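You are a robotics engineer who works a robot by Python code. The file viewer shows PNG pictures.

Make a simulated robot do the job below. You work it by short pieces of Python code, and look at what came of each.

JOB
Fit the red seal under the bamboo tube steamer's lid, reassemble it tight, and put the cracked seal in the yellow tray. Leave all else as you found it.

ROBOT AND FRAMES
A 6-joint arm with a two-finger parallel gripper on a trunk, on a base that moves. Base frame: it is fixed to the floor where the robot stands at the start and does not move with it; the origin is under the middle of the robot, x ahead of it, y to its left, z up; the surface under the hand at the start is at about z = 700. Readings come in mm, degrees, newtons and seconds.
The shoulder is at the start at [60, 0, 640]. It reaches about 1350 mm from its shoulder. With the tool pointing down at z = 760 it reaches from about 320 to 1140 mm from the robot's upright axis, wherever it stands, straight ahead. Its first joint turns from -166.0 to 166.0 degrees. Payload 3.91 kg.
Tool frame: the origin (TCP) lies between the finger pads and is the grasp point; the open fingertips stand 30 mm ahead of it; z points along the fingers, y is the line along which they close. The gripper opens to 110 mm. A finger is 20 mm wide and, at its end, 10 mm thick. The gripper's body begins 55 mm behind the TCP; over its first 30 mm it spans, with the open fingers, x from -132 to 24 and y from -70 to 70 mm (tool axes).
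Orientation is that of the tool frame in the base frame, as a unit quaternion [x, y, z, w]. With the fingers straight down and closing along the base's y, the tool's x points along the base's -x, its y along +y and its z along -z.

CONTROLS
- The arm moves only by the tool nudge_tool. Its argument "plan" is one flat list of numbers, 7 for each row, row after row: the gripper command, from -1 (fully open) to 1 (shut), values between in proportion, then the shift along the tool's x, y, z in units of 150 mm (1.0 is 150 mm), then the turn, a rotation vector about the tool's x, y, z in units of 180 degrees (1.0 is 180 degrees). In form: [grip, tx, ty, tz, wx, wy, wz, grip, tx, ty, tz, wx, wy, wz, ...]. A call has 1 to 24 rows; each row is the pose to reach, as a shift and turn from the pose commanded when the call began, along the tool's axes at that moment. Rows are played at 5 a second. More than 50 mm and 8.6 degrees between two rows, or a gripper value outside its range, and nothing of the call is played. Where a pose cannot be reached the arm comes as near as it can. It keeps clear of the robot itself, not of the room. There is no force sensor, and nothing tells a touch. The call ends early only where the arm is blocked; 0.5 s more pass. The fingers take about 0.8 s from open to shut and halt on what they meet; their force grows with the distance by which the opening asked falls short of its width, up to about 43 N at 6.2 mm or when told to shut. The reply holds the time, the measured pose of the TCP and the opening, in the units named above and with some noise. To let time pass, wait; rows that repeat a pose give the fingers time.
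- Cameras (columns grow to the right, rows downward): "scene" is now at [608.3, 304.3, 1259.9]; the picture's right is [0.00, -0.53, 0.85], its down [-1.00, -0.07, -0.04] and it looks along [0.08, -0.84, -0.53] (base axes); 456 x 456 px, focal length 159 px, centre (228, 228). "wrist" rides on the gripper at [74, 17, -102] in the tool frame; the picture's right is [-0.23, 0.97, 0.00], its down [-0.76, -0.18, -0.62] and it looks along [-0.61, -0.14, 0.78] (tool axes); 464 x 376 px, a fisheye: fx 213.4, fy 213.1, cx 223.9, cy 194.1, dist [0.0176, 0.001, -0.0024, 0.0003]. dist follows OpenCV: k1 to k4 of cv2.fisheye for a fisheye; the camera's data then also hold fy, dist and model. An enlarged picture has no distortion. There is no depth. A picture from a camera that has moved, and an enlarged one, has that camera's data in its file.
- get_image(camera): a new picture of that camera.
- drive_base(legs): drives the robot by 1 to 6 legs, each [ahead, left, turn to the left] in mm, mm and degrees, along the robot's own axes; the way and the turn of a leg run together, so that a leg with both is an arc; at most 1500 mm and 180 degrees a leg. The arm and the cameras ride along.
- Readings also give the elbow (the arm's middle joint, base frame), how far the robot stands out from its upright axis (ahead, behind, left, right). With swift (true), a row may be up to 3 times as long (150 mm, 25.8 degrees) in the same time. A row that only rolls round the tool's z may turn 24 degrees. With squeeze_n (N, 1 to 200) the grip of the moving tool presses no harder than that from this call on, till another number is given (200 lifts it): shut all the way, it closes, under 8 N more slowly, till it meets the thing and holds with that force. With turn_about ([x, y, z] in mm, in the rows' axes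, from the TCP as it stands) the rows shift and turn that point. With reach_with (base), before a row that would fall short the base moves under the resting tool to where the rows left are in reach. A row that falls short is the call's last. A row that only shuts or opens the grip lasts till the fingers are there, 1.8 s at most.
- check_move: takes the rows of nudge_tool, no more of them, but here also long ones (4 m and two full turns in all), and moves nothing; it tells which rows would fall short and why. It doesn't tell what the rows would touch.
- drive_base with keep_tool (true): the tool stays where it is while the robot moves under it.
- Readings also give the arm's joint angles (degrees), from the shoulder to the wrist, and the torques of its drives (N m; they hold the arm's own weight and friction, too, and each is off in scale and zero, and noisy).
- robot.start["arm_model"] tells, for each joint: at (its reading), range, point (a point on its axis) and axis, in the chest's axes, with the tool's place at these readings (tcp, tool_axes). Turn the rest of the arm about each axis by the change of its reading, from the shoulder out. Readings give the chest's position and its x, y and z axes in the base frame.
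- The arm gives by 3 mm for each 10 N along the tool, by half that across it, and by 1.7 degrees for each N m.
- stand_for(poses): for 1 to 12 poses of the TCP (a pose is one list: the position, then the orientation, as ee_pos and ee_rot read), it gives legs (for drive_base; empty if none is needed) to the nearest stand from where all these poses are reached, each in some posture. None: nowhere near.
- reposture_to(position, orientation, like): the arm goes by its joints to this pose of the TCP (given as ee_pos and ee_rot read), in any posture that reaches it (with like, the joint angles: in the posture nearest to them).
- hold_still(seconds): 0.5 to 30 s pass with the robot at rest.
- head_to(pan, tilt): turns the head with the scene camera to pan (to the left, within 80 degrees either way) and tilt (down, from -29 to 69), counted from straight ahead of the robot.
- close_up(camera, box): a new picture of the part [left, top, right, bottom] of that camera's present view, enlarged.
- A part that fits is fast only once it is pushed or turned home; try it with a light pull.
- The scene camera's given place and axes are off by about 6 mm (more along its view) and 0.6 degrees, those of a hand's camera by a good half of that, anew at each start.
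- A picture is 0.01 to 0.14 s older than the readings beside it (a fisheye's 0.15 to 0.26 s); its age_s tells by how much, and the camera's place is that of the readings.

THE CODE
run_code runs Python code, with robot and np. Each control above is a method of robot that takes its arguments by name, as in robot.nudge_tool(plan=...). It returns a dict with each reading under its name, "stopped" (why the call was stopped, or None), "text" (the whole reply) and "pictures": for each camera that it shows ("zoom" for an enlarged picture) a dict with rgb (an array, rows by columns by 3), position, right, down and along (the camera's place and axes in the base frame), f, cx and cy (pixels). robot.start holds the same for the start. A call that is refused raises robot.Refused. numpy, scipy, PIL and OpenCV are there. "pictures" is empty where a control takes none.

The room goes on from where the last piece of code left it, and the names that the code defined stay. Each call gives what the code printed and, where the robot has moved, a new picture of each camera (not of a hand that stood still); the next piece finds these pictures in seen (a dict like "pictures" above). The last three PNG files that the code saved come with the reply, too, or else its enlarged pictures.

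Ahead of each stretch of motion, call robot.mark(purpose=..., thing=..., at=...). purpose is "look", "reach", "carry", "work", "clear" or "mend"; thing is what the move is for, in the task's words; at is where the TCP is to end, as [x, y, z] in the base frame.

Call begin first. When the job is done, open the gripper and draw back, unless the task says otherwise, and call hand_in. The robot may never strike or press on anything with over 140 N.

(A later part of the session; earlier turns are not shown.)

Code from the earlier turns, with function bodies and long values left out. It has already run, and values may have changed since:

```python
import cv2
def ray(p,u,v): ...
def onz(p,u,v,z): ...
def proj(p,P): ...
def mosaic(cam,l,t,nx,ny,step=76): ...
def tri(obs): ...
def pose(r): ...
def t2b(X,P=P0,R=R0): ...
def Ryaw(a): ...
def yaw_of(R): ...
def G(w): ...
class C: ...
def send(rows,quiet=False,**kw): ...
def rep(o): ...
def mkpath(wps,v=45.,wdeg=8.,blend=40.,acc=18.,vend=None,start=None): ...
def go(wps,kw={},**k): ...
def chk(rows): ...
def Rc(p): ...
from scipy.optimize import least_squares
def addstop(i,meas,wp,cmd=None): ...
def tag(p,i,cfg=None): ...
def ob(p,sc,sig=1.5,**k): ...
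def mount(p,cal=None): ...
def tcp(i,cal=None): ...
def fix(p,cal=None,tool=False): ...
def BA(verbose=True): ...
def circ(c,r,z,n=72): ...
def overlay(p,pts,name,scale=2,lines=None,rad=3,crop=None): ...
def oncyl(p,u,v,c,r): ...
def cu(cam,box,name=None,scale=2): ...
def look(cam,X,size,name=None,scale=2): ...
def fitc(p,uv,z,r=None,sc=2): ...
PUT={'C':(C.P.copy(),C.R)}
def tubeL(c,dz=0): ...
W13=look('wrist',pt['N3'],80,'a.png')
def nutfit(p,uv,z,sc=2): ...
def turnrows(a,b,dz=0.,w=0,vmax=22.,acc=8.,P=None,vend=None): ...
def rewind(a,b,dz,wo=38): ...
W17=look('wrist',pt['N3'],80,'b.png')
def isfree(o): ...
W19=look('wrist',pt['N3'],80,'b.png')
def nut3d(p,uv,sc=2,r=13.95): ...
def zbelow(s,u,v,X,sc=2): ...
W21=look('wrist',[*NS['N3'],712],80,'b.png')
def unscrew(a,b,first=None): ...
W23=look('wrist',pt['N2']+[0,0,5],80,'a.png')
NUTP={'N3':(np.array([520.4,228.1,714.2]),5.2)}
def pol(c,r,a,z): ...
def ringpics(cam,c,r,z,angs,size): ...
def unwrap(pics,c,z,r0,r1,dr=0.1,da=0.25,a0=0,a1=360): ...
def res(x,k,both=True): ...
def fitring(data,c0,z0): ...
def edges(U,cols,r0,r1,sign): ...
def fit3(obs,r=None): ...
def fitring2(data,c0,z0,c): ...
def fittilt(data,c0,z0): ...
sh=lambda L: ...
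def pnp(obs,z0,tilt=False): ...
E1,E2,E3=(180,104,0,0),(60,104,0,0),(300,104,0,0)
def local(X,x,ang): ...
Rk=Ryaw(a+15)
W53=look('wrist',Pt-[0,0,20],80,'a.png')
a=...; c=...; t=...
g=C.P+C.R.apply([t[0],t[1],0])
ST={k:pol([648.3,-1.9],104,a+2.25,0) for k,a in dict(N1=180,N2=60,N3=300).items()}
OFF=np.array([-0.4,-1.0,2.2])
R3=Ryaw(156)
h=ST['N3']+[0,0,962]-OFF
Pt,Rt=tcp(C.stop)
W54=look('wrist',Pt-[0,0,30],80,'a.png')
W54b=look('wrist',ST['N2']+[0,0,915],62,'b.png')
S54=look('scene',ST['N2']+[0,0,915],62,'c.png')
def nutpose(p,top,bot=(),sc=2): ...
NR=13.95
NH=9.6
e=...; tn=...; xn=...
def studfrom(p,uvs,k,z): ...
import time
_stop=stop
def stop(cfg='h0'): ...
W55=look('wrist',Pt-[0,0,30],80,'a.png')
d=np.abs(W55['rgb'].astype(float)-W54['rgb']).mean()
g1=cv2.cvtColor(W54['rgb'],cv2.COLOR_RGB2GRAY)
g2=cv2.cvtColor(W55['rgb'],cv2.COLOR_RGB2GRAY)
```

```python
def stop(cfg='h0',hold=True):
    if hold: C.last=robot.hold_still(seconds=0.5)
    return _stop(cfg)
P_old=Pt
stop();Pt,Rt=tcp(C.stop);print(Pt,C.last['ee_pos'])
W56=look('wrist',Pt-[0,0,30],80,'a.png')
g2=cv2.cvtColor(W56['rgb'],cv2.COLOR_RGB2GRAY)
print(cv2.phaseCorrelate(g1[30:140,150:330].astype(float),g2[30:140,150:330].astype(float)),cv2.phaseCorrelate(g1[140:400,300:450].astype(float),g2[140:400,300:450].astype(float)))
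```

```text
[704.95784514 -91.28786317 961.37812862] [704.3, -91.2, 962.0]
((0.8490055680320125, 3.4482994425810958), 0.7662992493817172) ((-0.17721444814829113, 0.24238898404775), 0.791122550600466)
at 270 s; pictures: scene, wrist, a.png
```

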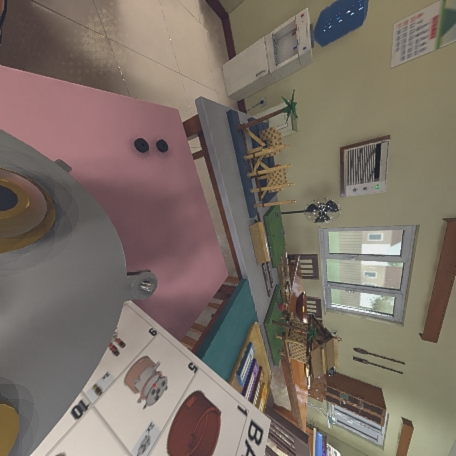

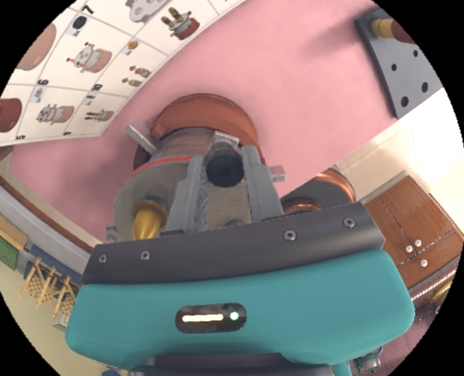

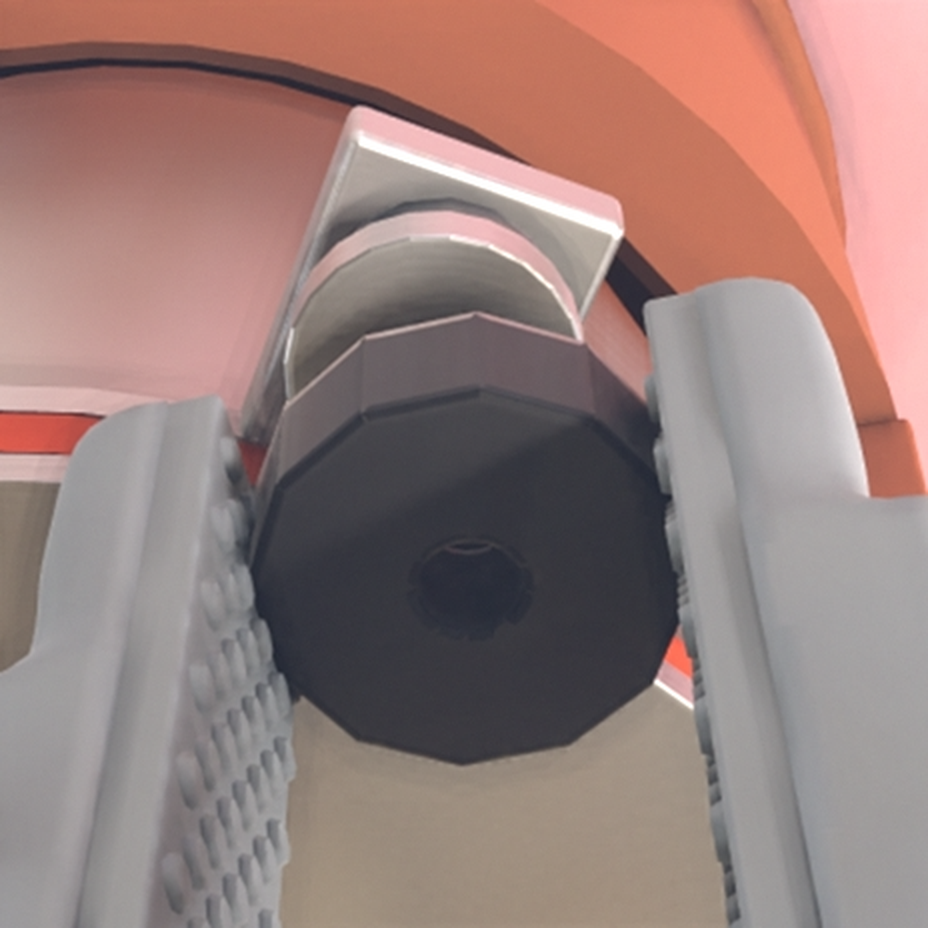

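```python
xp,e=pnp([(W56,360,137,(300,113.9,9.8,-20)),(W56,620,231,(300,113.9,-9.8,-20)),(S54,551,489,E2)],922);print(xp,e)
s,e=studfrom(W56,[(360,137,9.8),(620,231,-9.8)],'N3',902.6);s=s-[0.4,-0.1]
nut=Pt+Rt.apply(tn);d=s-nut[:2];print(s,nut,d)
assert np.linalg.norm(d)<3
robot.mark(purpose='work',thing='lid nut',at=[704,-90,946])
g=C.P+[d[0],d[1],0]
o=send([(g+[0,0,-1.5],R3,0),(g+[0,0,-4],R3,0),(g+[0,0,-6.5],R3,0),(g+[0,0,-9],R3,0),(g+[0,0,-11.5],R3,0)])
stop();Pt,Rt=tcp(C.stop);print(Pt,C.last['joint torques']);W57=look('wrist',Pt-[0,0,30],80,'a.png')
```

```text
[648.97  -3.02 925.11   2.86] 0.27
[704.15 -89.54] [703.38361572 -90.58806514 941.75093614] [0.76638428 1.04806514]
t 271.7 pos [706.6 -90.1 951.6] err [ 1.6 -2.3  3.3] rot err [ 0.14  0.09 -0.13] yaw 155.9 w 26.1 q [8.0, 5.5, 0.0, 96.4, 0.0, 78.1, -163.9] tq [0.15, -28.57, -2.79, -20.57, -0.02, -0.31, 0.38]
[706.21224745 -89.65461203 950.54767859] [0.13, -27.75, -2.51, -21.33, 0.05, -0.24, 0.37]
at 272 s; pictures: scene, wrist, a.png
```

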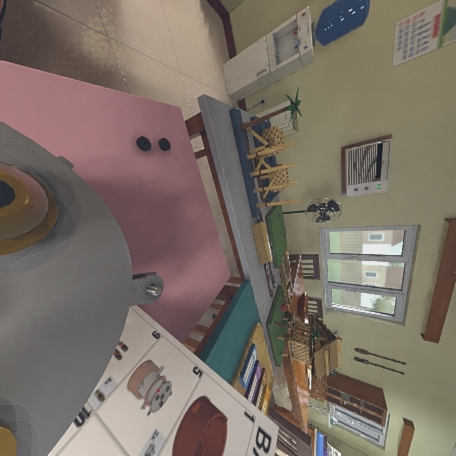

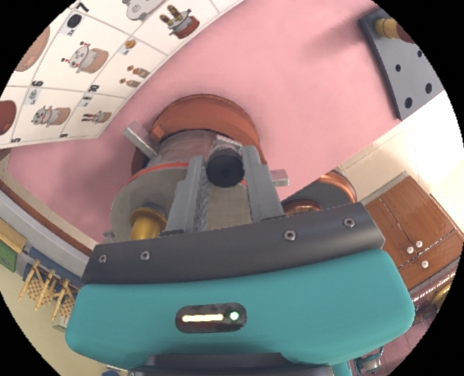

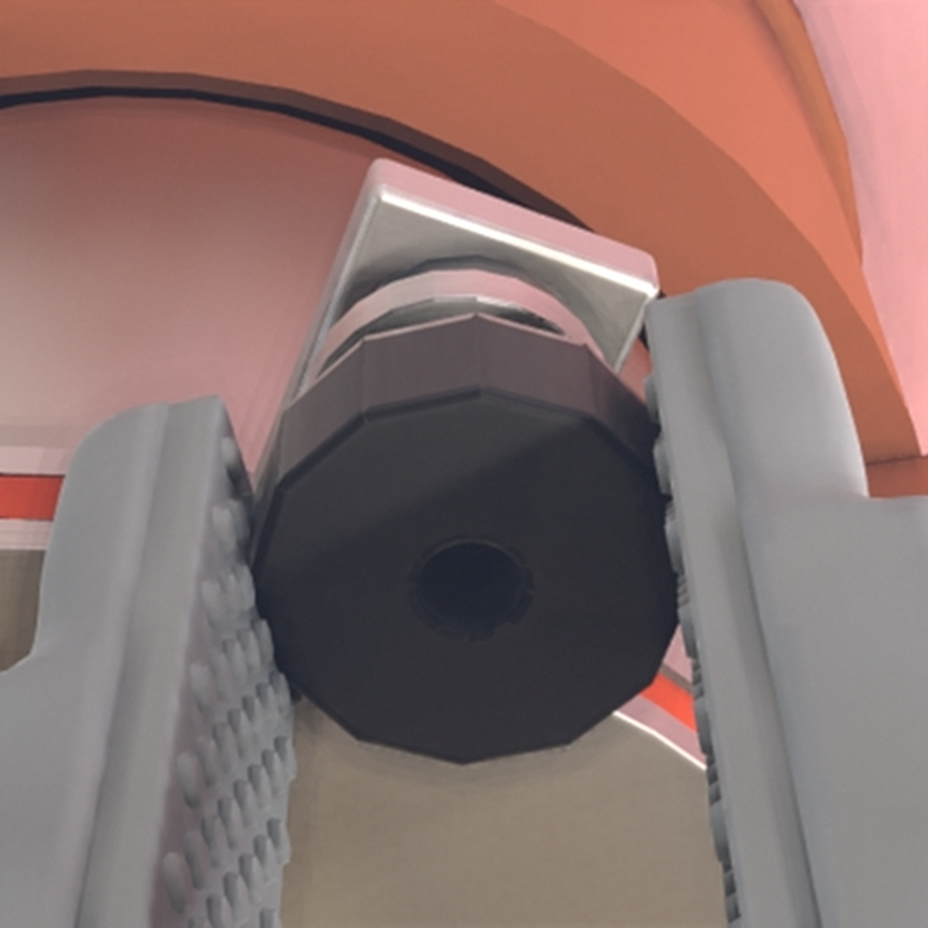

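```python
def turnoff(a,b,dz,off,**k):
    off=np.array([off[0],off[1],0.]);ax=C.P+Ryaw(a).apply(off)
    return [(P-R.apply(off),R,w) for P,R,w in turnrows(a,b,dz,P=ax,**k)],ax
def rewind2(a,b,P1,wo=38):
    P0_=C.P.copy();rr=turnrows(a,b,0,wo,vmax=23.5,acc=11);n=len(rr)
    rows=[(P0_,Ryaw(a),wo)]+[(P0_+(P1-P0_)*min(1,(i+1)/5),R,w) for i,(P,R,w) in enumerate(rr)]+[(P1,Ryaw(b),0)]
    return send(rows)
rows,ax=turnoff(156,-171,-2.0,tn)
o=send(rows)
stop();Pt,Rt=tcp(C.stop);W58=look('wrist',Pt-[0,0,30],80,'a.png')
o=rewind2(-171,159,np.array([ax[0],ax[1],C.P[2]+1.0]))
stop();Pt,Rt=tcp(C.stop);W59=look('wrist',Pt-[0,0,30],80,'b.png')
```

```text
t 276.2 pos [705.8 -89.5 950.6] err [ 0.7 -2.6  4.3] rot err [ 0.    0.   -0.17] yaw -171.2 w 26.1 q [7.9, 5.4, 0.0, 96.5, 0.0, 77.8, 163.4] tq [-0.26, -28.25, -2.17, -18.46, -0.07, 0.22, 0.31]
t 281.7 pos [703.8 -89.  949.2] err [ 0.4 -1.8  1.9] rot err [0.02 0.11 0.15] yaw 159.2 w 26.1 q [7.9, 5.2, 0.0, 96.8, 0.0, 77.7, -167.1] tq [0.4, -29.01, -2.58, -21.78, -0.06, -0.34, 0.41]
at 282 s; pictures: scene, wrist, a.png, b.png
```

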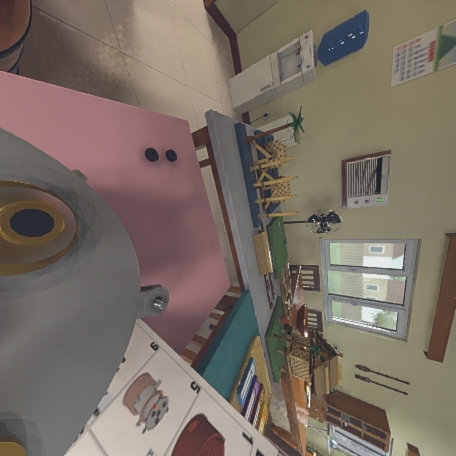

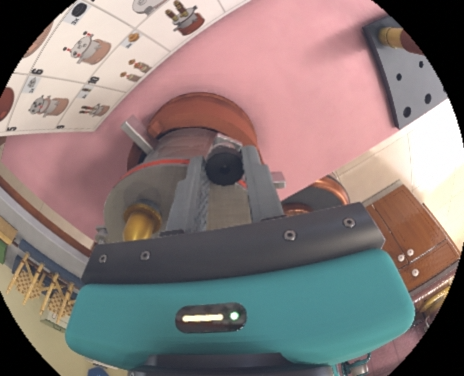

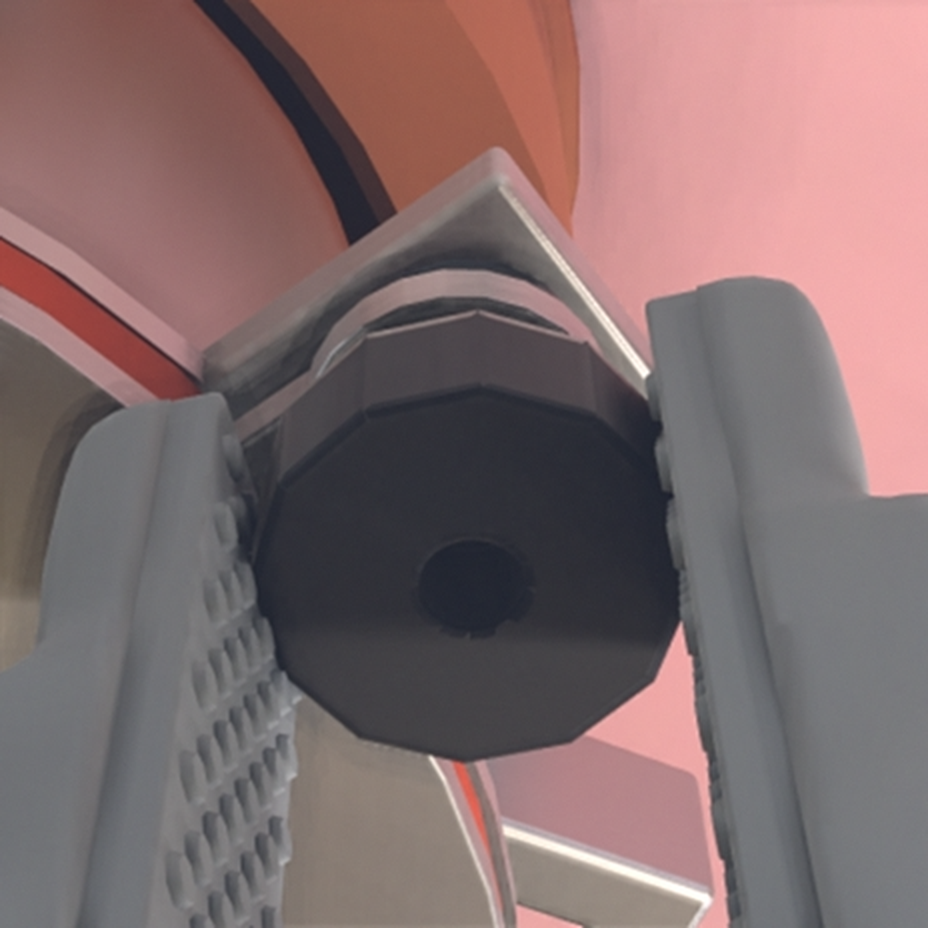

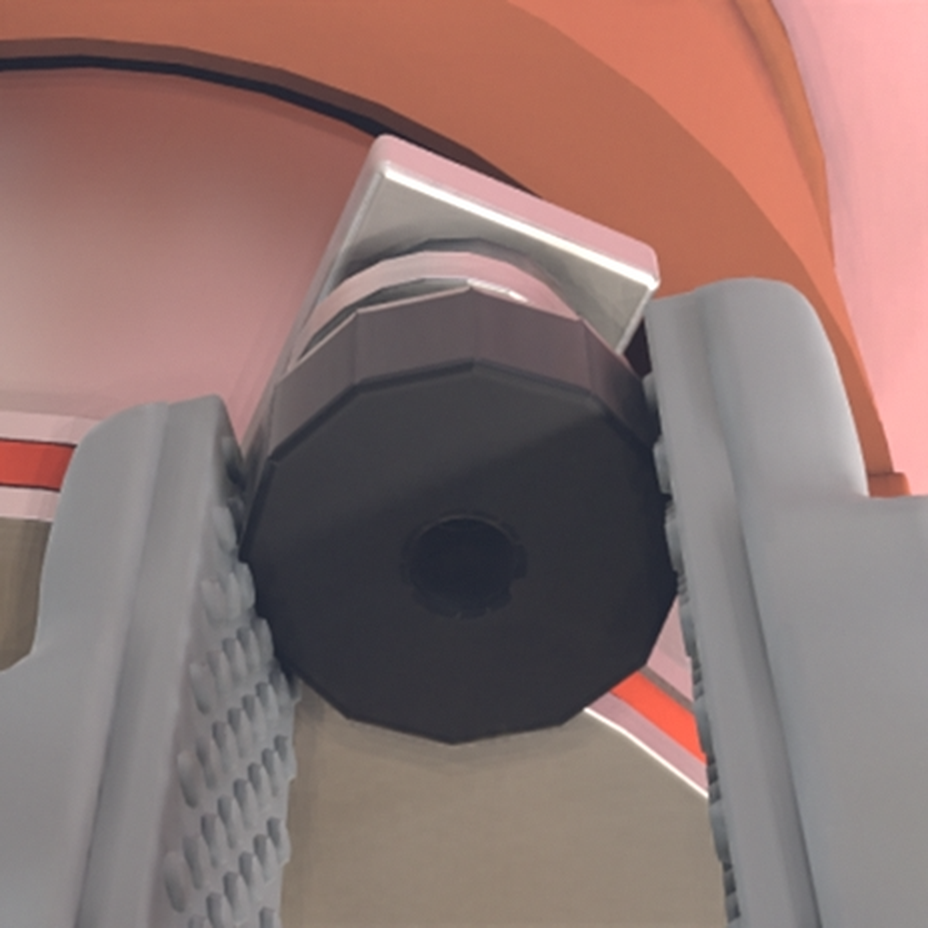

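```python
def tq7(o): return o['joint torques'][6]-0.35
tot=327
for k in range(3):
    o=send(turnrows(159,-171,-1.4));tot+=330
    if abs(tq7(o))>0.3: print('tight?');break
    o=rewind2(-171,159,C.P+[0,0,0.5])
stop();Pt,Rt=tcp(C.stop);W60=look('wrist',Pt-[0,0,30],80,'b.png');print(tot,Pt)
```

```text
t 286.3 pos [704.2 -88.6 948.1] err [ 0.8 -1.4  2.2] rot err [-0.23 -0.02 -0.17] yaw -171.2 w 26.1 q [7.8, 5.3, 0.0, 96.8, -0.3, 77.7, 163.5] tq [-1.56, -29.26, -2.6, -23.67, 0.2, -0.85, 0.35]
t 291.0 pos [703.5 -89.6 949.6] err [ 0.1 -2.4  3.2] rot err [-0.18 -0.32 -0.09] yaw 158.9 w 26.1 q [7.9, 5.2, 0.0, 96.9, -0.1, 77.5, -166.8] tq [0.69, -28.38, -2.23, -21.18, 0.0, 0.0, 0.32]
t 295.0 pos [703.6 -89.1 949.4] err [ 0.2 -1.9  4.4] rot err [-0.25  0.21 -0.05] yaw -171.1 w 26.1 q [7.8, 5.3, 0.0, 96.8, -0.3, 77.8, 163.4] tq [-2.19, -26.6, -2.46, -21.85, 1.06, -0.77, 0.31]
t 299.7 pos [704.  -89.  949.9] err [ 0.6 -1.8  4.4] rot err [-0.13 -0.09 -0.09] yaw 158.9 w 26.1 q [7.9, 5.3, 0.0, 96.9, 0.0, 77.6, -166.9] tq [0.5, -28.12, -2.43, -20.99, -0.19, -0.13, 0.28]
t 303.7 pos [704.1 -89.1 949. ] err [ 0.7 -1.9  4.9] rot err [-0.35  0.09 -0.05] yaw -171.1 w 26.1 q [7.8, 5.4, 0.0, 96.9, -0.3, 77.7, 163.3] tq [-0.8, -25.6, -2.34, -19.96, 0.17, -0.52, 0.37]
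t 308.3 pos [702.8 -88.9 946. ] err [-0.6 -1.7  1.4] rot err [ 0.09 -0.13 -0.09] yaw 158.9 w 26.1 q [7.9, 5.3, 0.0, 97.0, 0.1, 77.4, -166.9] tq [-0.38, -27.94, -1.77, -21.43, 0.25, -0.28, 0.39]
1317 [702.68030972 -88.74441465 946.24427724]
at 309 s; pictures: scene, wrist, b.png
```

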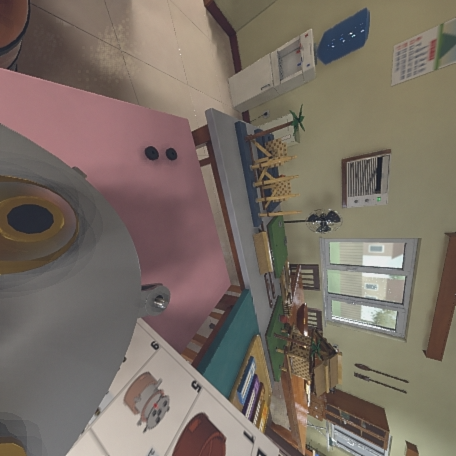

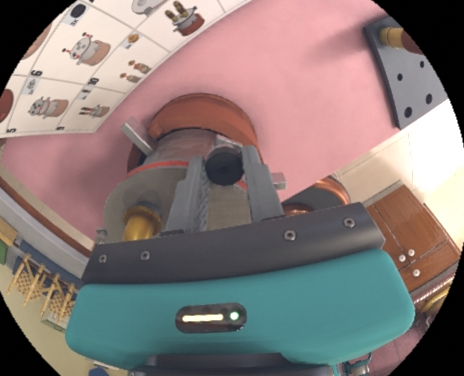

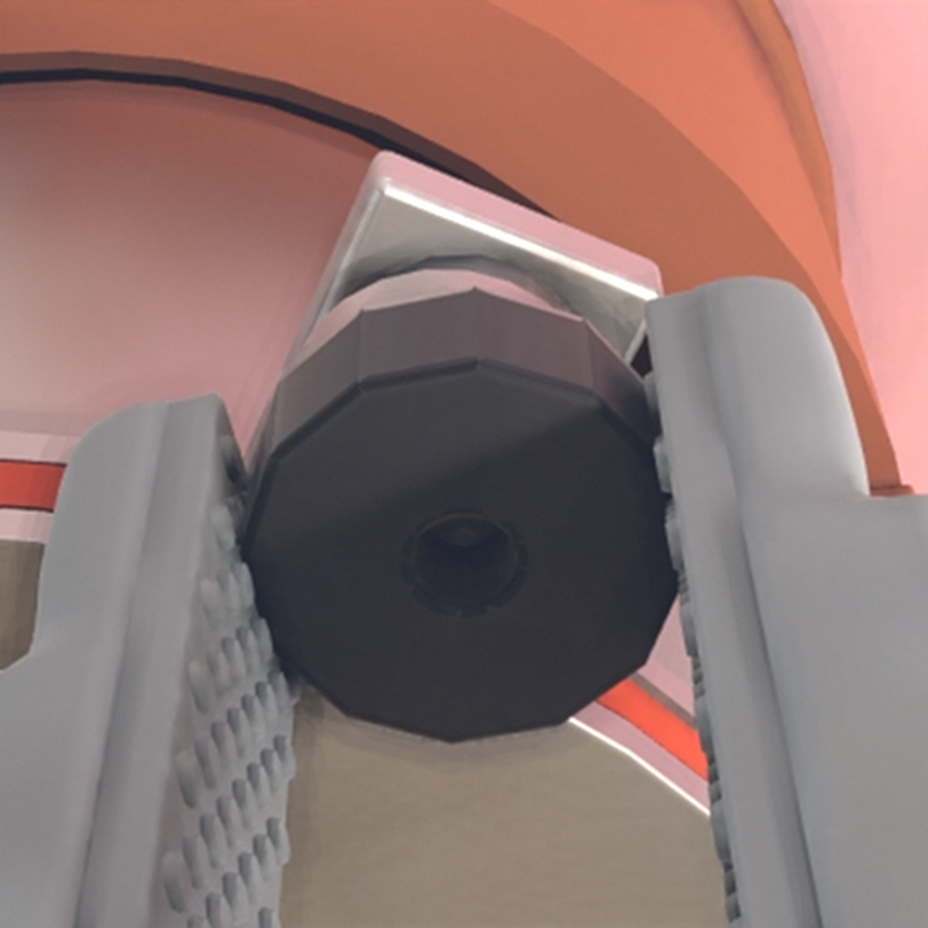

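```python
y=159
for k in range(10):
    step=90 if k==0 else 20
    o=send(turnrows(y,y-step,-step/360,vmax=18,acc=8),quiet=True);y-=step;tot+=step
    P,R=pose(o);print(tot,'tq',o['joint torques'][6],'lag',round(((yaw_of(R)-y+180)%360)-180,2),'w',o['width'],o['stopped'])
    if abs(tq7(o))>0.3 or o['stopped']: break
stop();Pt,Rt=tcp(C.stop);W61=look('wrist',Pt-[0,0,30],80,'b.png');print(C.last['joint torques'])
```

```text
1407 tq 0.4 lag -0.19 w 26.1 None
1427 tq 0.41 lag 0.18 w 26.1 None
1447 tq 0.52 lag 0.18 w 26.1 None
1467 tq 0.71 lag 0.29 w 26.1 None
[0.53, -30.51, -2.34, -22.57, -0.2, -0.53, 0.69]
at 315 s; pictures: scene, wrist, b.png
```

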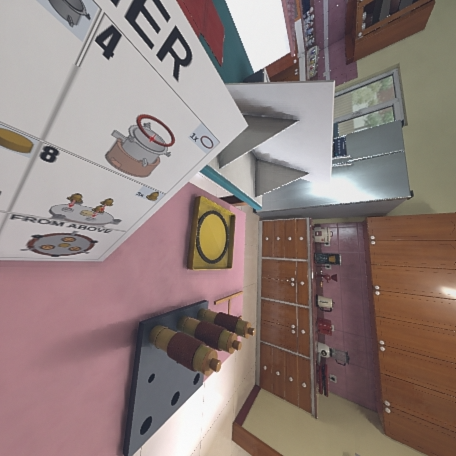

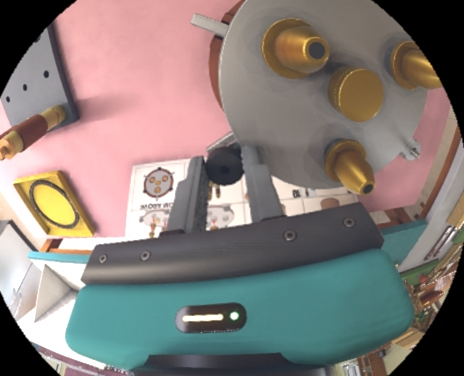

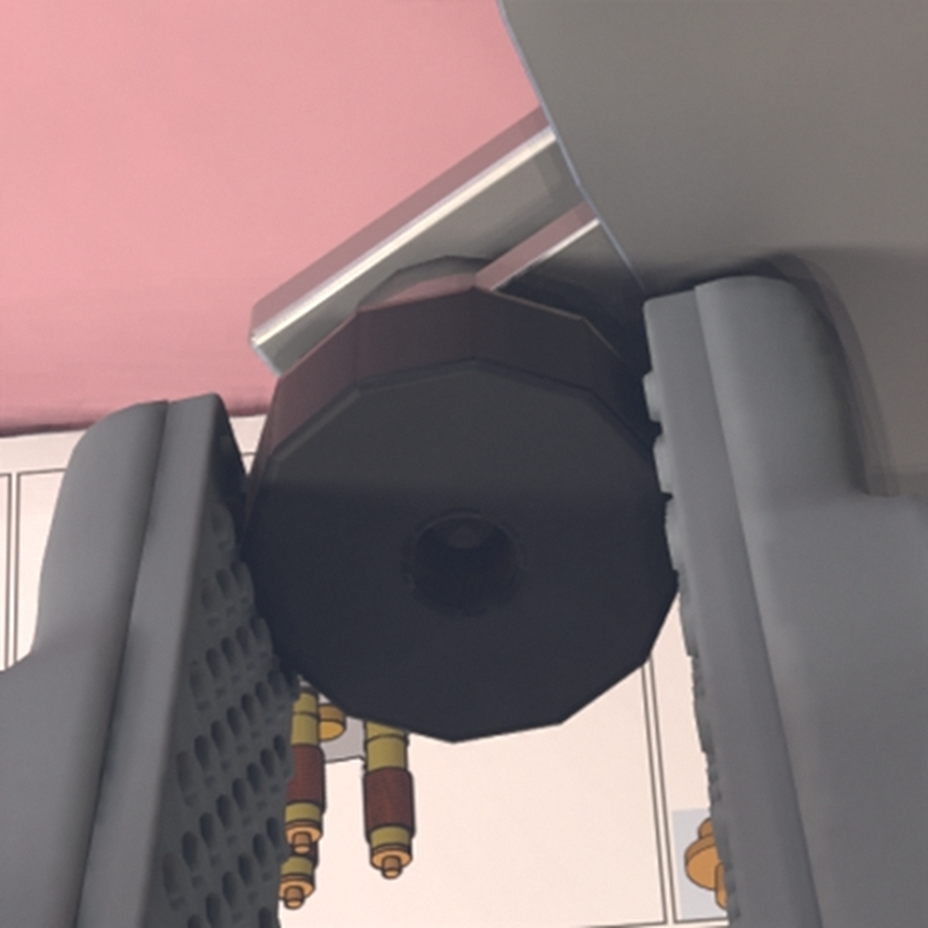

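```python
for k in range(6):
    step=12
    o=send(turnrows(y,y-step,0,vmax=8,acc=8),quiet=True);y-=step;tot+=step
    P,R=pose(o);print(tot,'tq',o['joint torques'],'lag',round(((yaw_of(R)-y+180)%360)-180,2),'w',o['width'],o['stopped'])
    if abs(tq7(o))>0.95 or o['stopped'] or o['width']>26.4: break
stop();Pt,Rt=tcp(C.stop);W62=look('wrist',Pt-[0,0,30],80,'b.png');print(C.last['joint torques'])
print(nutpose(W61,[(241,555),(273,462),(358,388),(475,360),(591,392),(561,723),(454,742),(347,716)],[(358,312),(472,287),(584,318)]))
```

```text
1479 tq [-0.05, -29.34, -2.58, -20.59, 0.36, -0.17, 0.75] lag 0.94 w 26.1 None
1491 tq [-0.93, -29.4, -2.32, -20.83, 0.7, -0.35, 0.98] lag 1.22 w 26.2 None
1503 tq [-1.49, -28.89, -2.32, -21.54, 0.52, -0.24, 0.88] lag 0.76 w 26.5 None
[-0.99, -29.16, -2.32, -21.19, 0.73, -0.57, 0.87]
(array([703.25, -88.48, 926.32,  23.86]), array([2.000e-02, 1.000e-02, 1.981e+01]), np.float64(3.7))
at 318 s; pictures: scene, wrist, b.png
```

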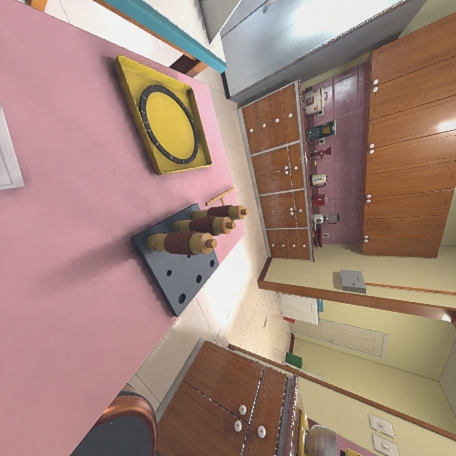

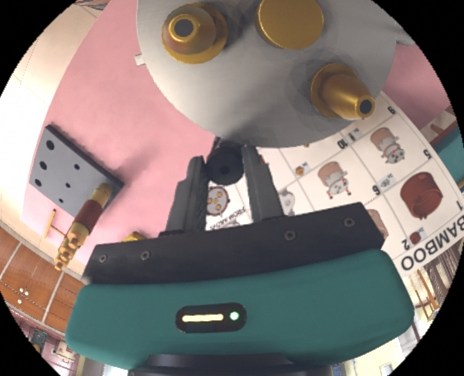

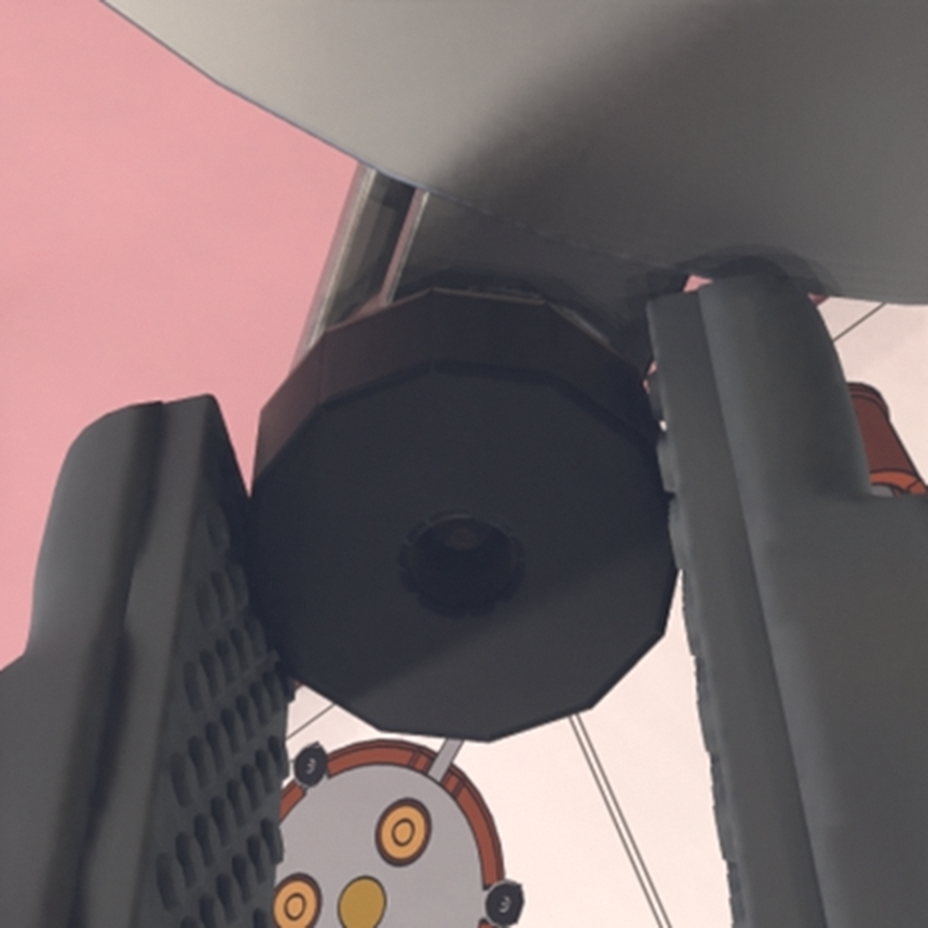

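```python
print(nutpose(W62,[(248,512),(321,405),(433,362),(549,368),(640,431),(680,560),(663,634),(594,706),(488,742),(378,729)],[(322,329),(434,288),(545,296)]))
def fetch(k,via):
    g=C.P.copy();R_=C.R;send([(g,R_,42)],quiet=True)
    c,a=NUTP[k];Rk=Ryaw(a+15);robot.mark(purpose='reach',thing='lid nut',at=[c[0],c[1],733.5])
    pn=PUT[k][0]+[0,0,0.6];y0=yaw_of(R_)
    o=go([(g+[0,0,85],R_,44),(via,Rk,44),(pn+[0,0,80],Rk,44),(pn+[0,0,30],Rk,44,25),(pn,Rk,44,14)],blend=45,wdeg=8.5)
    stop();Pt,Rt=tcp(C.stop);print(Pt);return look('wrist',Pt-[0,0,20],80,'a.png')
robot.mark(purpose='clear',thing='lid nut',at=[703,-89,1020])
W63=fetch('N2',[540,250,1020])
```

```text
(array([702.02, -88.59, 927.08,  -1.49]), array([ 0.54, -0.04, 18.84]), np.float64(22.3))
20 rows
t 323.5 pos [519.4 286.  734.5] err [0.9 0.5 2.1] rot err [ 0.13 -0.1   0.09] yaw 17.5 w 43.5 q [-31.9, 2.3, 0.0, 124.3, 0.1, 53.1, 14.4] tq [1.5, -23.23, -2.68, -18.48, -0.34, -0.42, 0.37]
[518.71014781 285.31934545 733.60853687]
at 324 s; pictures: scene, wrist, a.png
```

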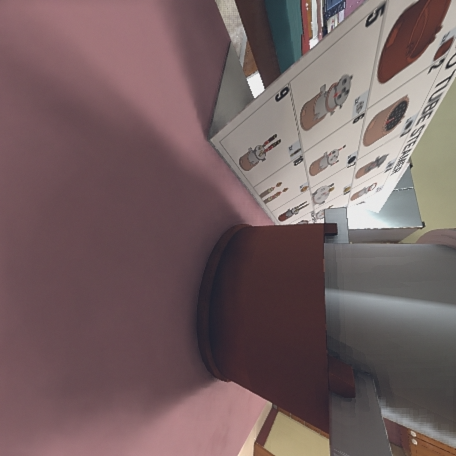

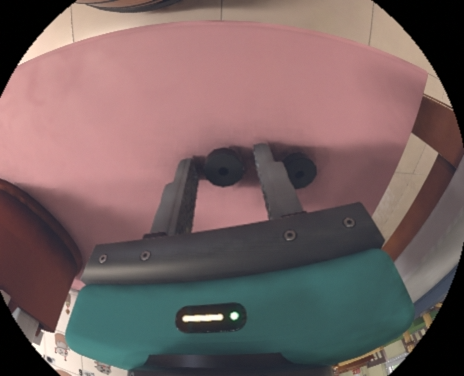

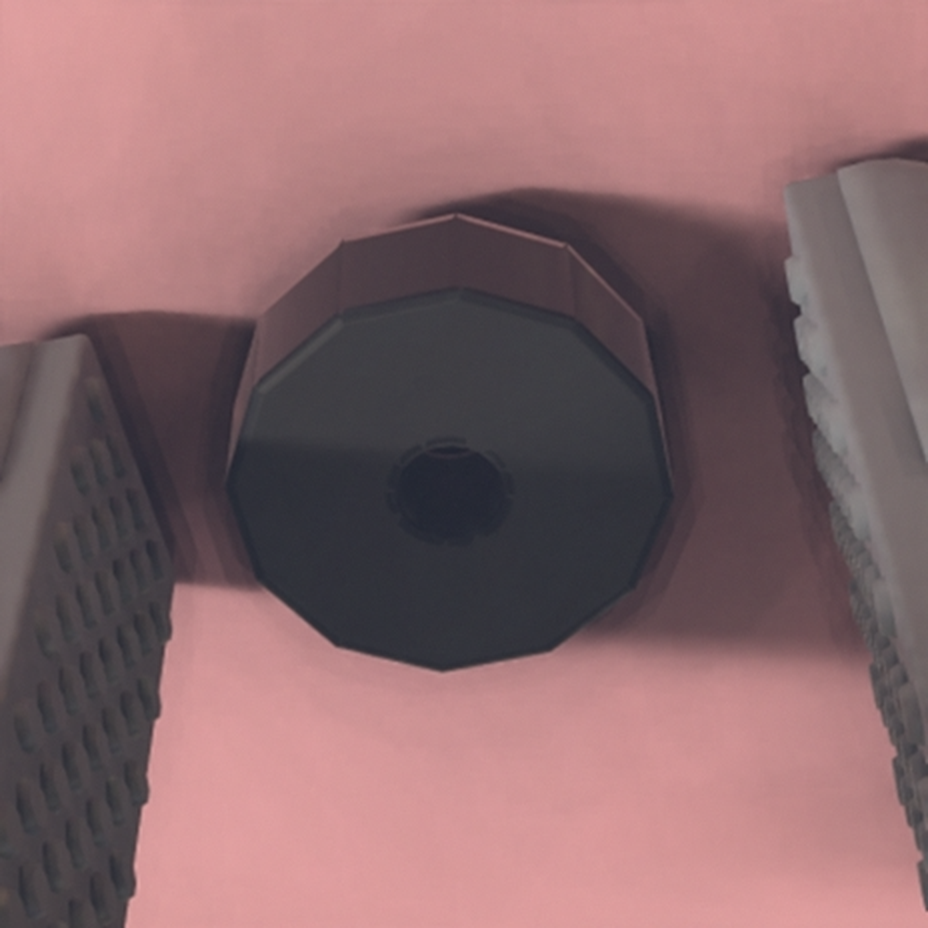

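```python
x,t,e=nutpose(W63,[(225,485),(257,389),(343,316),(459,289),(574,319),(651,397),(673,496),(635,586),(552,651),(443,671),(335,646),(256,578)],[(257,317),(342,241),(456,214),(567,244),(642,321)]);print(x,t,e)
def carrynut(k,t,yaw,via):
    assert np.hypot(t[0],t[1])<3
    g=C.P+C.R.apply([t[0],t[1],0]);Rk=C.R;y0=yaw_of(Rk)
    o=send([(g,Rk,32),(g,Rk,0)])
    robot.mark(purpose='carry',thing='lid nut',at=[*ST[k][:2],950])
    R3=Ryaw(yaw);h=ST[k]+[0,0,962]-OFF
    o=go([(g+[0,0,70],Ryaw(y0+12),0,30),(via,Ryaw(y0+(yaw-y0)*.62)),(h+[0,8,50],Ryaw(yaw-6)),(h+[0,0,20],R3),(h,R3,None,12)],blend=45,wdeg=8.5)
    stop();Pt,Rt=tcp(C.stop);print(Pt);return look('wrist',Pt-[0,0,30],80,'a.png')
W64=carrynut('N2',t,172,[600,220,1000]);Pt,Rt=tcp(C.stop)
W64b=look('wrist',ST['N3']+[0,0,915],62,'b.png');W64c=look('wrist',[660,-22,945],130,'c.png')
```

```text
[519.57 284.56 714.08   2.65] [-0.55 -1.03 19.53] 5.4
t 324.8 pos [520.2 285.  734.4] err [0.9 0.3 2. ] rot err [0.11 0.02 0.09] yaw 17.5 w 26.0 q [-31.7, 2.3, 0.0, 124.2, 0.1, 53.3, 14.2] tq [0.33, -22.88, -2.09, -18.47, -0.3, -0.43, 0.4]
23 rows
t 329.9 pos [697.7  89.7 962.3] err [ 0.6 -1.4  2.5] rot err [ 0.11 -0.01  0.09] yaw 172.1 w 26.0 q [-8.0, 4.6, 0.0, 96.1, 0.1, 79.2, -164.0] tq [0.67, -28.99, -2.35, -21.47, -0.14, -0.18, 0.45]
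[698.07388115  90.15803646 963.10291353]
at 330 s; pictures: scene, wrist, a.png, b.png, c.png
```

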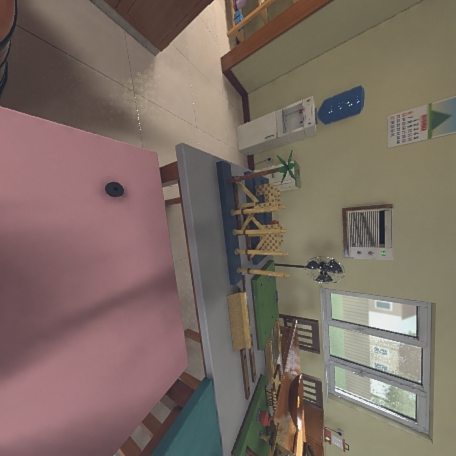

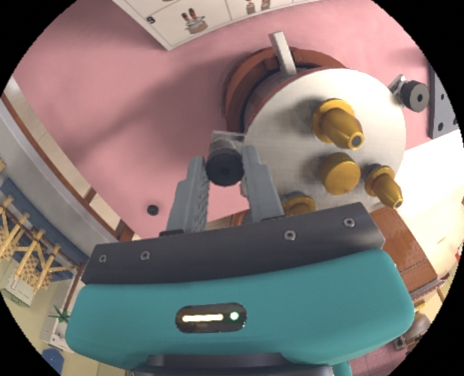

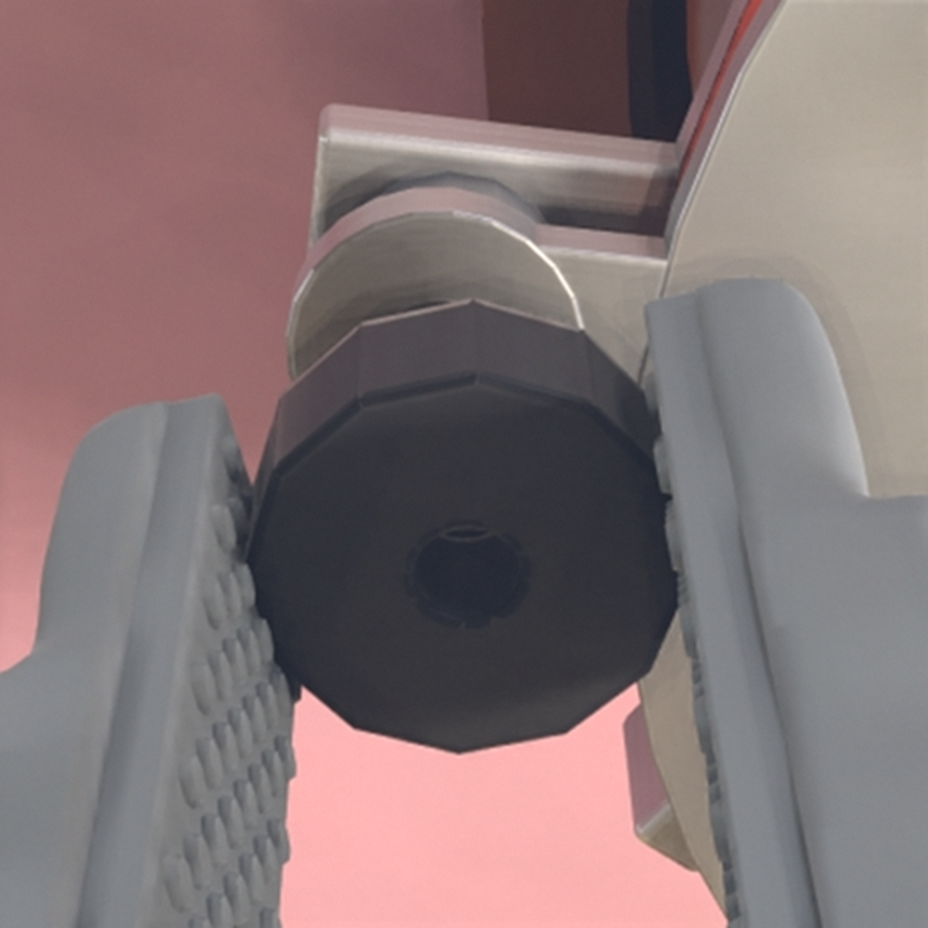

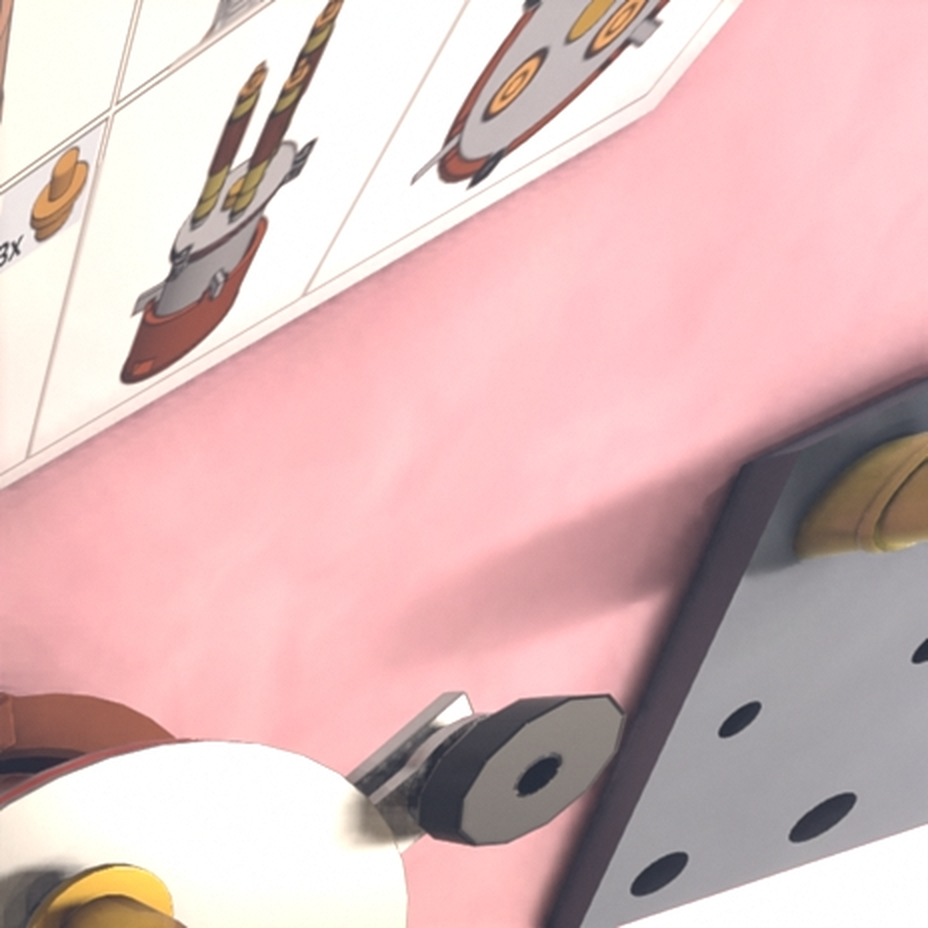

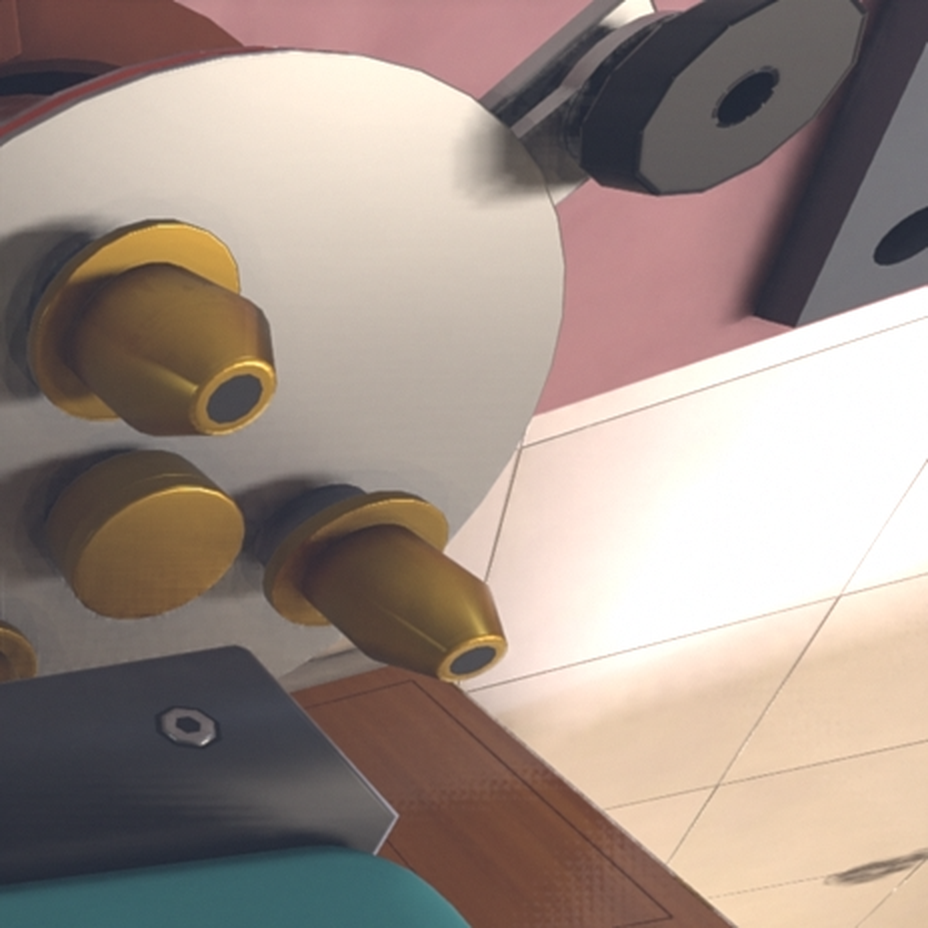

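```python
xn,tn,e=nutpose(W64,[(245,568),(276,473),(360,402),(476,375),(590,406),(564,734),(458,754),(351,727)],[(358,326),(473,300),(584,329)]);print('nut',xn,tn,e)
xp,e=pnp([(W64,320,139,(60,114.2,-10.3,-20)),(W64b,539,775,(300,104,0,4.7)),(W64c,747,97,(300,104,0,4.7)),(W64b,465,694,(300,114.2,10.3,-24))][:3],922);print('pot',xp,e,pol(xp,104,60+xp[3],0))
xr,tr,e=nutpose(W23,[(243,497),(281,402),(370,331),(487,308),(600,342),(562,677),(454,693),(347,663)],[(370,251),(485,231),(595,265)]);print('ref nut',xr,tr,e)
for z in(901.5,902.5,903.5):
    cr=onz(fix(W23),160,54,902.2);cn=onz(fix(W64),160,69.5,z);print(z,(xr[:2]-cr[:2]).round(2),(cn[:2]+xr[:2]-cr[:2]).round(2))
print('ear',fitc(fix(W64),[(290,335),(300,290),(330,252),(380,222),(440,211),(500,224),(550,262),(578,305)],xp[2]-10,10.9),fitc(fix(W64),[(290,335),(300,290),(330,252),(380,222),(440,211),(500,224),(550,262),(578,305)],xp[2]-10))
```

```text
nut [697.36  90.34 943.4  186.95] [-0.71 -0.06 19.71] 3.6
pot [ 6.4931e+02 -3.5000e-01  9.2351e+02  1.9300e+00] 0.02 [698.24719336  91.4168301    0.        ]
ref nut [696.65  89.5  935.87 184.81] [ 0.4   0.02 18.45] 4.4
901.5 [-14.48  -5.17] [696.91  90.79]
902.5 [-14.48  -5.17] [697.27  90.6 ]
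903.5 [-14.48  -5.17] [697.64  90.4 ]
ear (array([697.85,  92.05]), np.float64(0.21)) (array([698.09,  91.98,  10.71]), np.float64(0.1))
at 330 s; pictures: none, as the robot has not moved
```

```python
robot.mark(purpose='work',thing='lid nut',at=[697,90.5,946])
def seatnut(d,dz):
    g=C.P+[d[0],d[1],0];R_=C.R
    o=send([(g+[0,0,-dz*f],R_,0) for f in(.13,.35,.57,.79,1)])
    stop();Pt,Rt=tcp(C.stop);print(Pt,C.last['joint torques']);return look('wrist',Pt-[0,0,30],80,'a.png')
W65=seatnut([0.75,0.9],12.0)
```

```text
t 331.8 pos [698.3  90.4 950.5] err [ 0.4 -1.6  2.7] rot err [-0.   -0.   -0.02] yaw 172.0 w 26.0 q [-8.1, 4.8, 0.0, 97.2, 0.0, 77.9, -163.8] tq [1.12, -27.16, -2.82, -20.85, -0.03, -0.09, 0.3]
[698.09862177  90.55318792 950.65740326] [1.22, -27.07, -2.35, -20.8, -0.31, -0.3, 0.4]
at 332 s; pictures: scene, wrist, a.png
```

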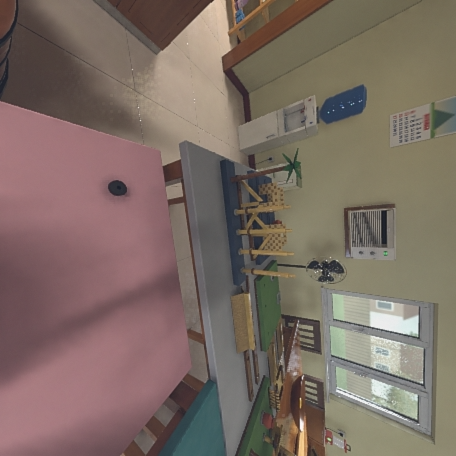

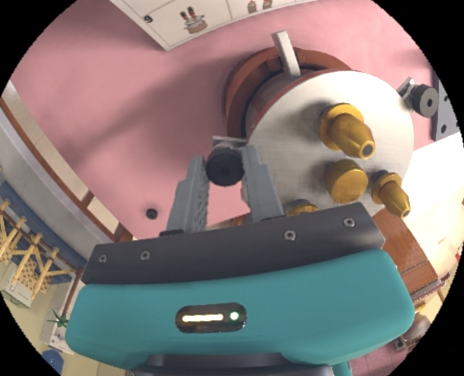

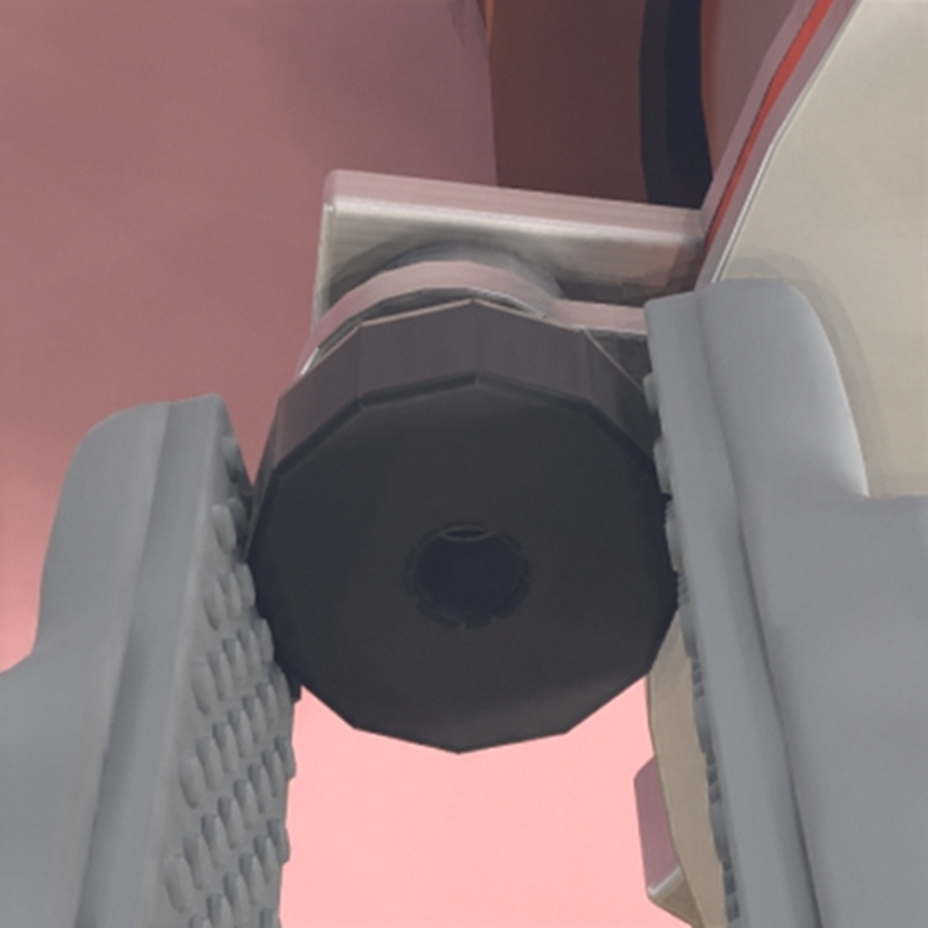

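```python
def screwdown(a,b,off,first=None):
    a0=a if first is None else first
    rows,ax=turnoff(a0,b,-1.9,off);o=send(rows);tot=a0-b
    o=rewind2(b,a,np.array([ax[0],ax[1],C.P[2]+1.0]))
    for k in range(3):
        o=send(turnrows(a,b,-1.4));tot+=a-b
        if abs(tq7(o))>0.3: print('tight early?');return tot,b
        o=rewind2(b,a,C.P+[0,0,0.5])
    y=a
    for k in range(14):
        step=1450-tot if k==0 else (15 if abs(tq7(o))<0.25 else 10)
        o=send(turnrows(y,y-step,-step/360,vmax=20 if k==0 else 9,acc=8),quiet=True);y-=step;tot+=step
        P,R=pose(o);print(tot,'tq',o['joint torques'][6],'lag',round(((yaw_of(R)-y+180)%360)-180,2),'w',o['width'],o['stopped'])
        if o['stopped'] or (o['width']>26.35 and tq7(o)>0.3) or tq7(o)>1.0: break
    return tot,y
tot,y=screwdown(172,-158,tn)
stop();Pt,Rt=tcp(C.stop);W66=look('wrist',Pt-[0,0,30],80,'b.png');print(Pt,C.last['joint torques'])
```

```text
t 336.2 pos [696.6  91.4 948.9] err [-1.3 -1.   3. ] rot err [-0.22 -0.04 -0.1 ] yaw -158.1 w 26.0 q [-8.2, 4.8, 0.0, 97.3, -0.2, 77.8, 166.3] tq [1.47, -26.65, -2.41, -19.61, -0.43, -0.44, 0.42]
t 341.3 pos [697.3  91.5 948.7] err [ 0.1 -0.7  1.8] rot err [-0.02 -0.23  0.09] yaw 172.1 w 26.0 q [-8.1, 4.6, 0.0, 97.5, -0.1, 77.4, -164.0] tq [-0.32, -29.5, -2.26, -22.55, -0.03, -0.06, 0.34]
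t 345.3 pos [696.1  90.3 946.9] err [-1.1 -1.9  1.4] rot err [-0.09 -0.13  0.15] yaw -157.9 w 26.0 q [-8.2, 4.7, 0.0, 97.6, -0.1, 77.4, 166.1] tq [-1.68, -29.75, -2.18, -22.27, 0.17, 0.23, 0.35]
t 350.3 pos [696.4  89.9 950.1] err [-0.8 -2.3  4.1] rot err [-0.01 -0.11 -0.02] yaw 172.0 w 26.0 q [-8.1, 4.6, 0.0, 97.6, 0.0, 77.5, -163.8] tq [0.15, -28.27, -2.37, -20.98, -0.11, -0.11, 0.44]
t 354.3 pos [697.8  90.5 947.3] err [ 0.6 -1.7  2.7] rot err [-0.13  0.09  0.01] yaw -158.0 w 26.0 q [-8.1, 4.8, 0.0, 97.5, -0.1, 77.6, 166.1] tq [0.63, -26.4, -2.38, -19.72, -0.2, -0.23, 0.42]
t 358.9 pos [696.1  90.7 946.8] err [-1.1 -1.5  1.7] rot err [ 0.1  -0.24  0.09] yaw 172.1 w 26.0 q [-8.2, 4.6, 0.0, 97.8, 0.0, 77.2, -163.9] tq [-0.03, -27.1, -2.79, -20.93, 0.03, -0.19, 0.41]
t 362.9 pos [696.9  90.4 944.9] err [-0.3 -1.8  1.2] rot err [0.22 0.04 0.01] yaw -158.0 w 26.0 q [-8.1, 4.8, 0.0, 97.7, 0.1, 77.3, 166.1] tq [-1.13, -25.51, -2.55, -20.58, 0.29, -0.53, 0.4]
t 367.5 pos [697.3  90.4 945.3] err [ 0.1 -1.8  1.1] rot err [ 0.34 -0.02 -0.15] yaw 171.9 w 26.0 q [-8.0, 4.8, 0.0, 97.7, 0.2, 77.4, -163.9] tq [1.56, -28.51, -2.51, -21.06, -0.32, -0.05, 0.45]
1450 tq 0.44 lag -0.16 w 26.0 None
1465 tq 0.7 lag 0.66 w 26.0 None
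1475 tq 0.74 lag 0.61 w 26.0 None
1485 tq 0.88 lag 1.02 w 26.0 None
1495 tq 0.95 lag 1.4 w 26.1 None
1505 tq 0.76 lag 0.94 w 26.6 None
[698.66138274  91.2284221  946.76425408] [0.14, -28.13, -2.64, -21.05, 0.55, -0.94, 0.59]
at 375 s; pictures: scene, wrist, b.png
```

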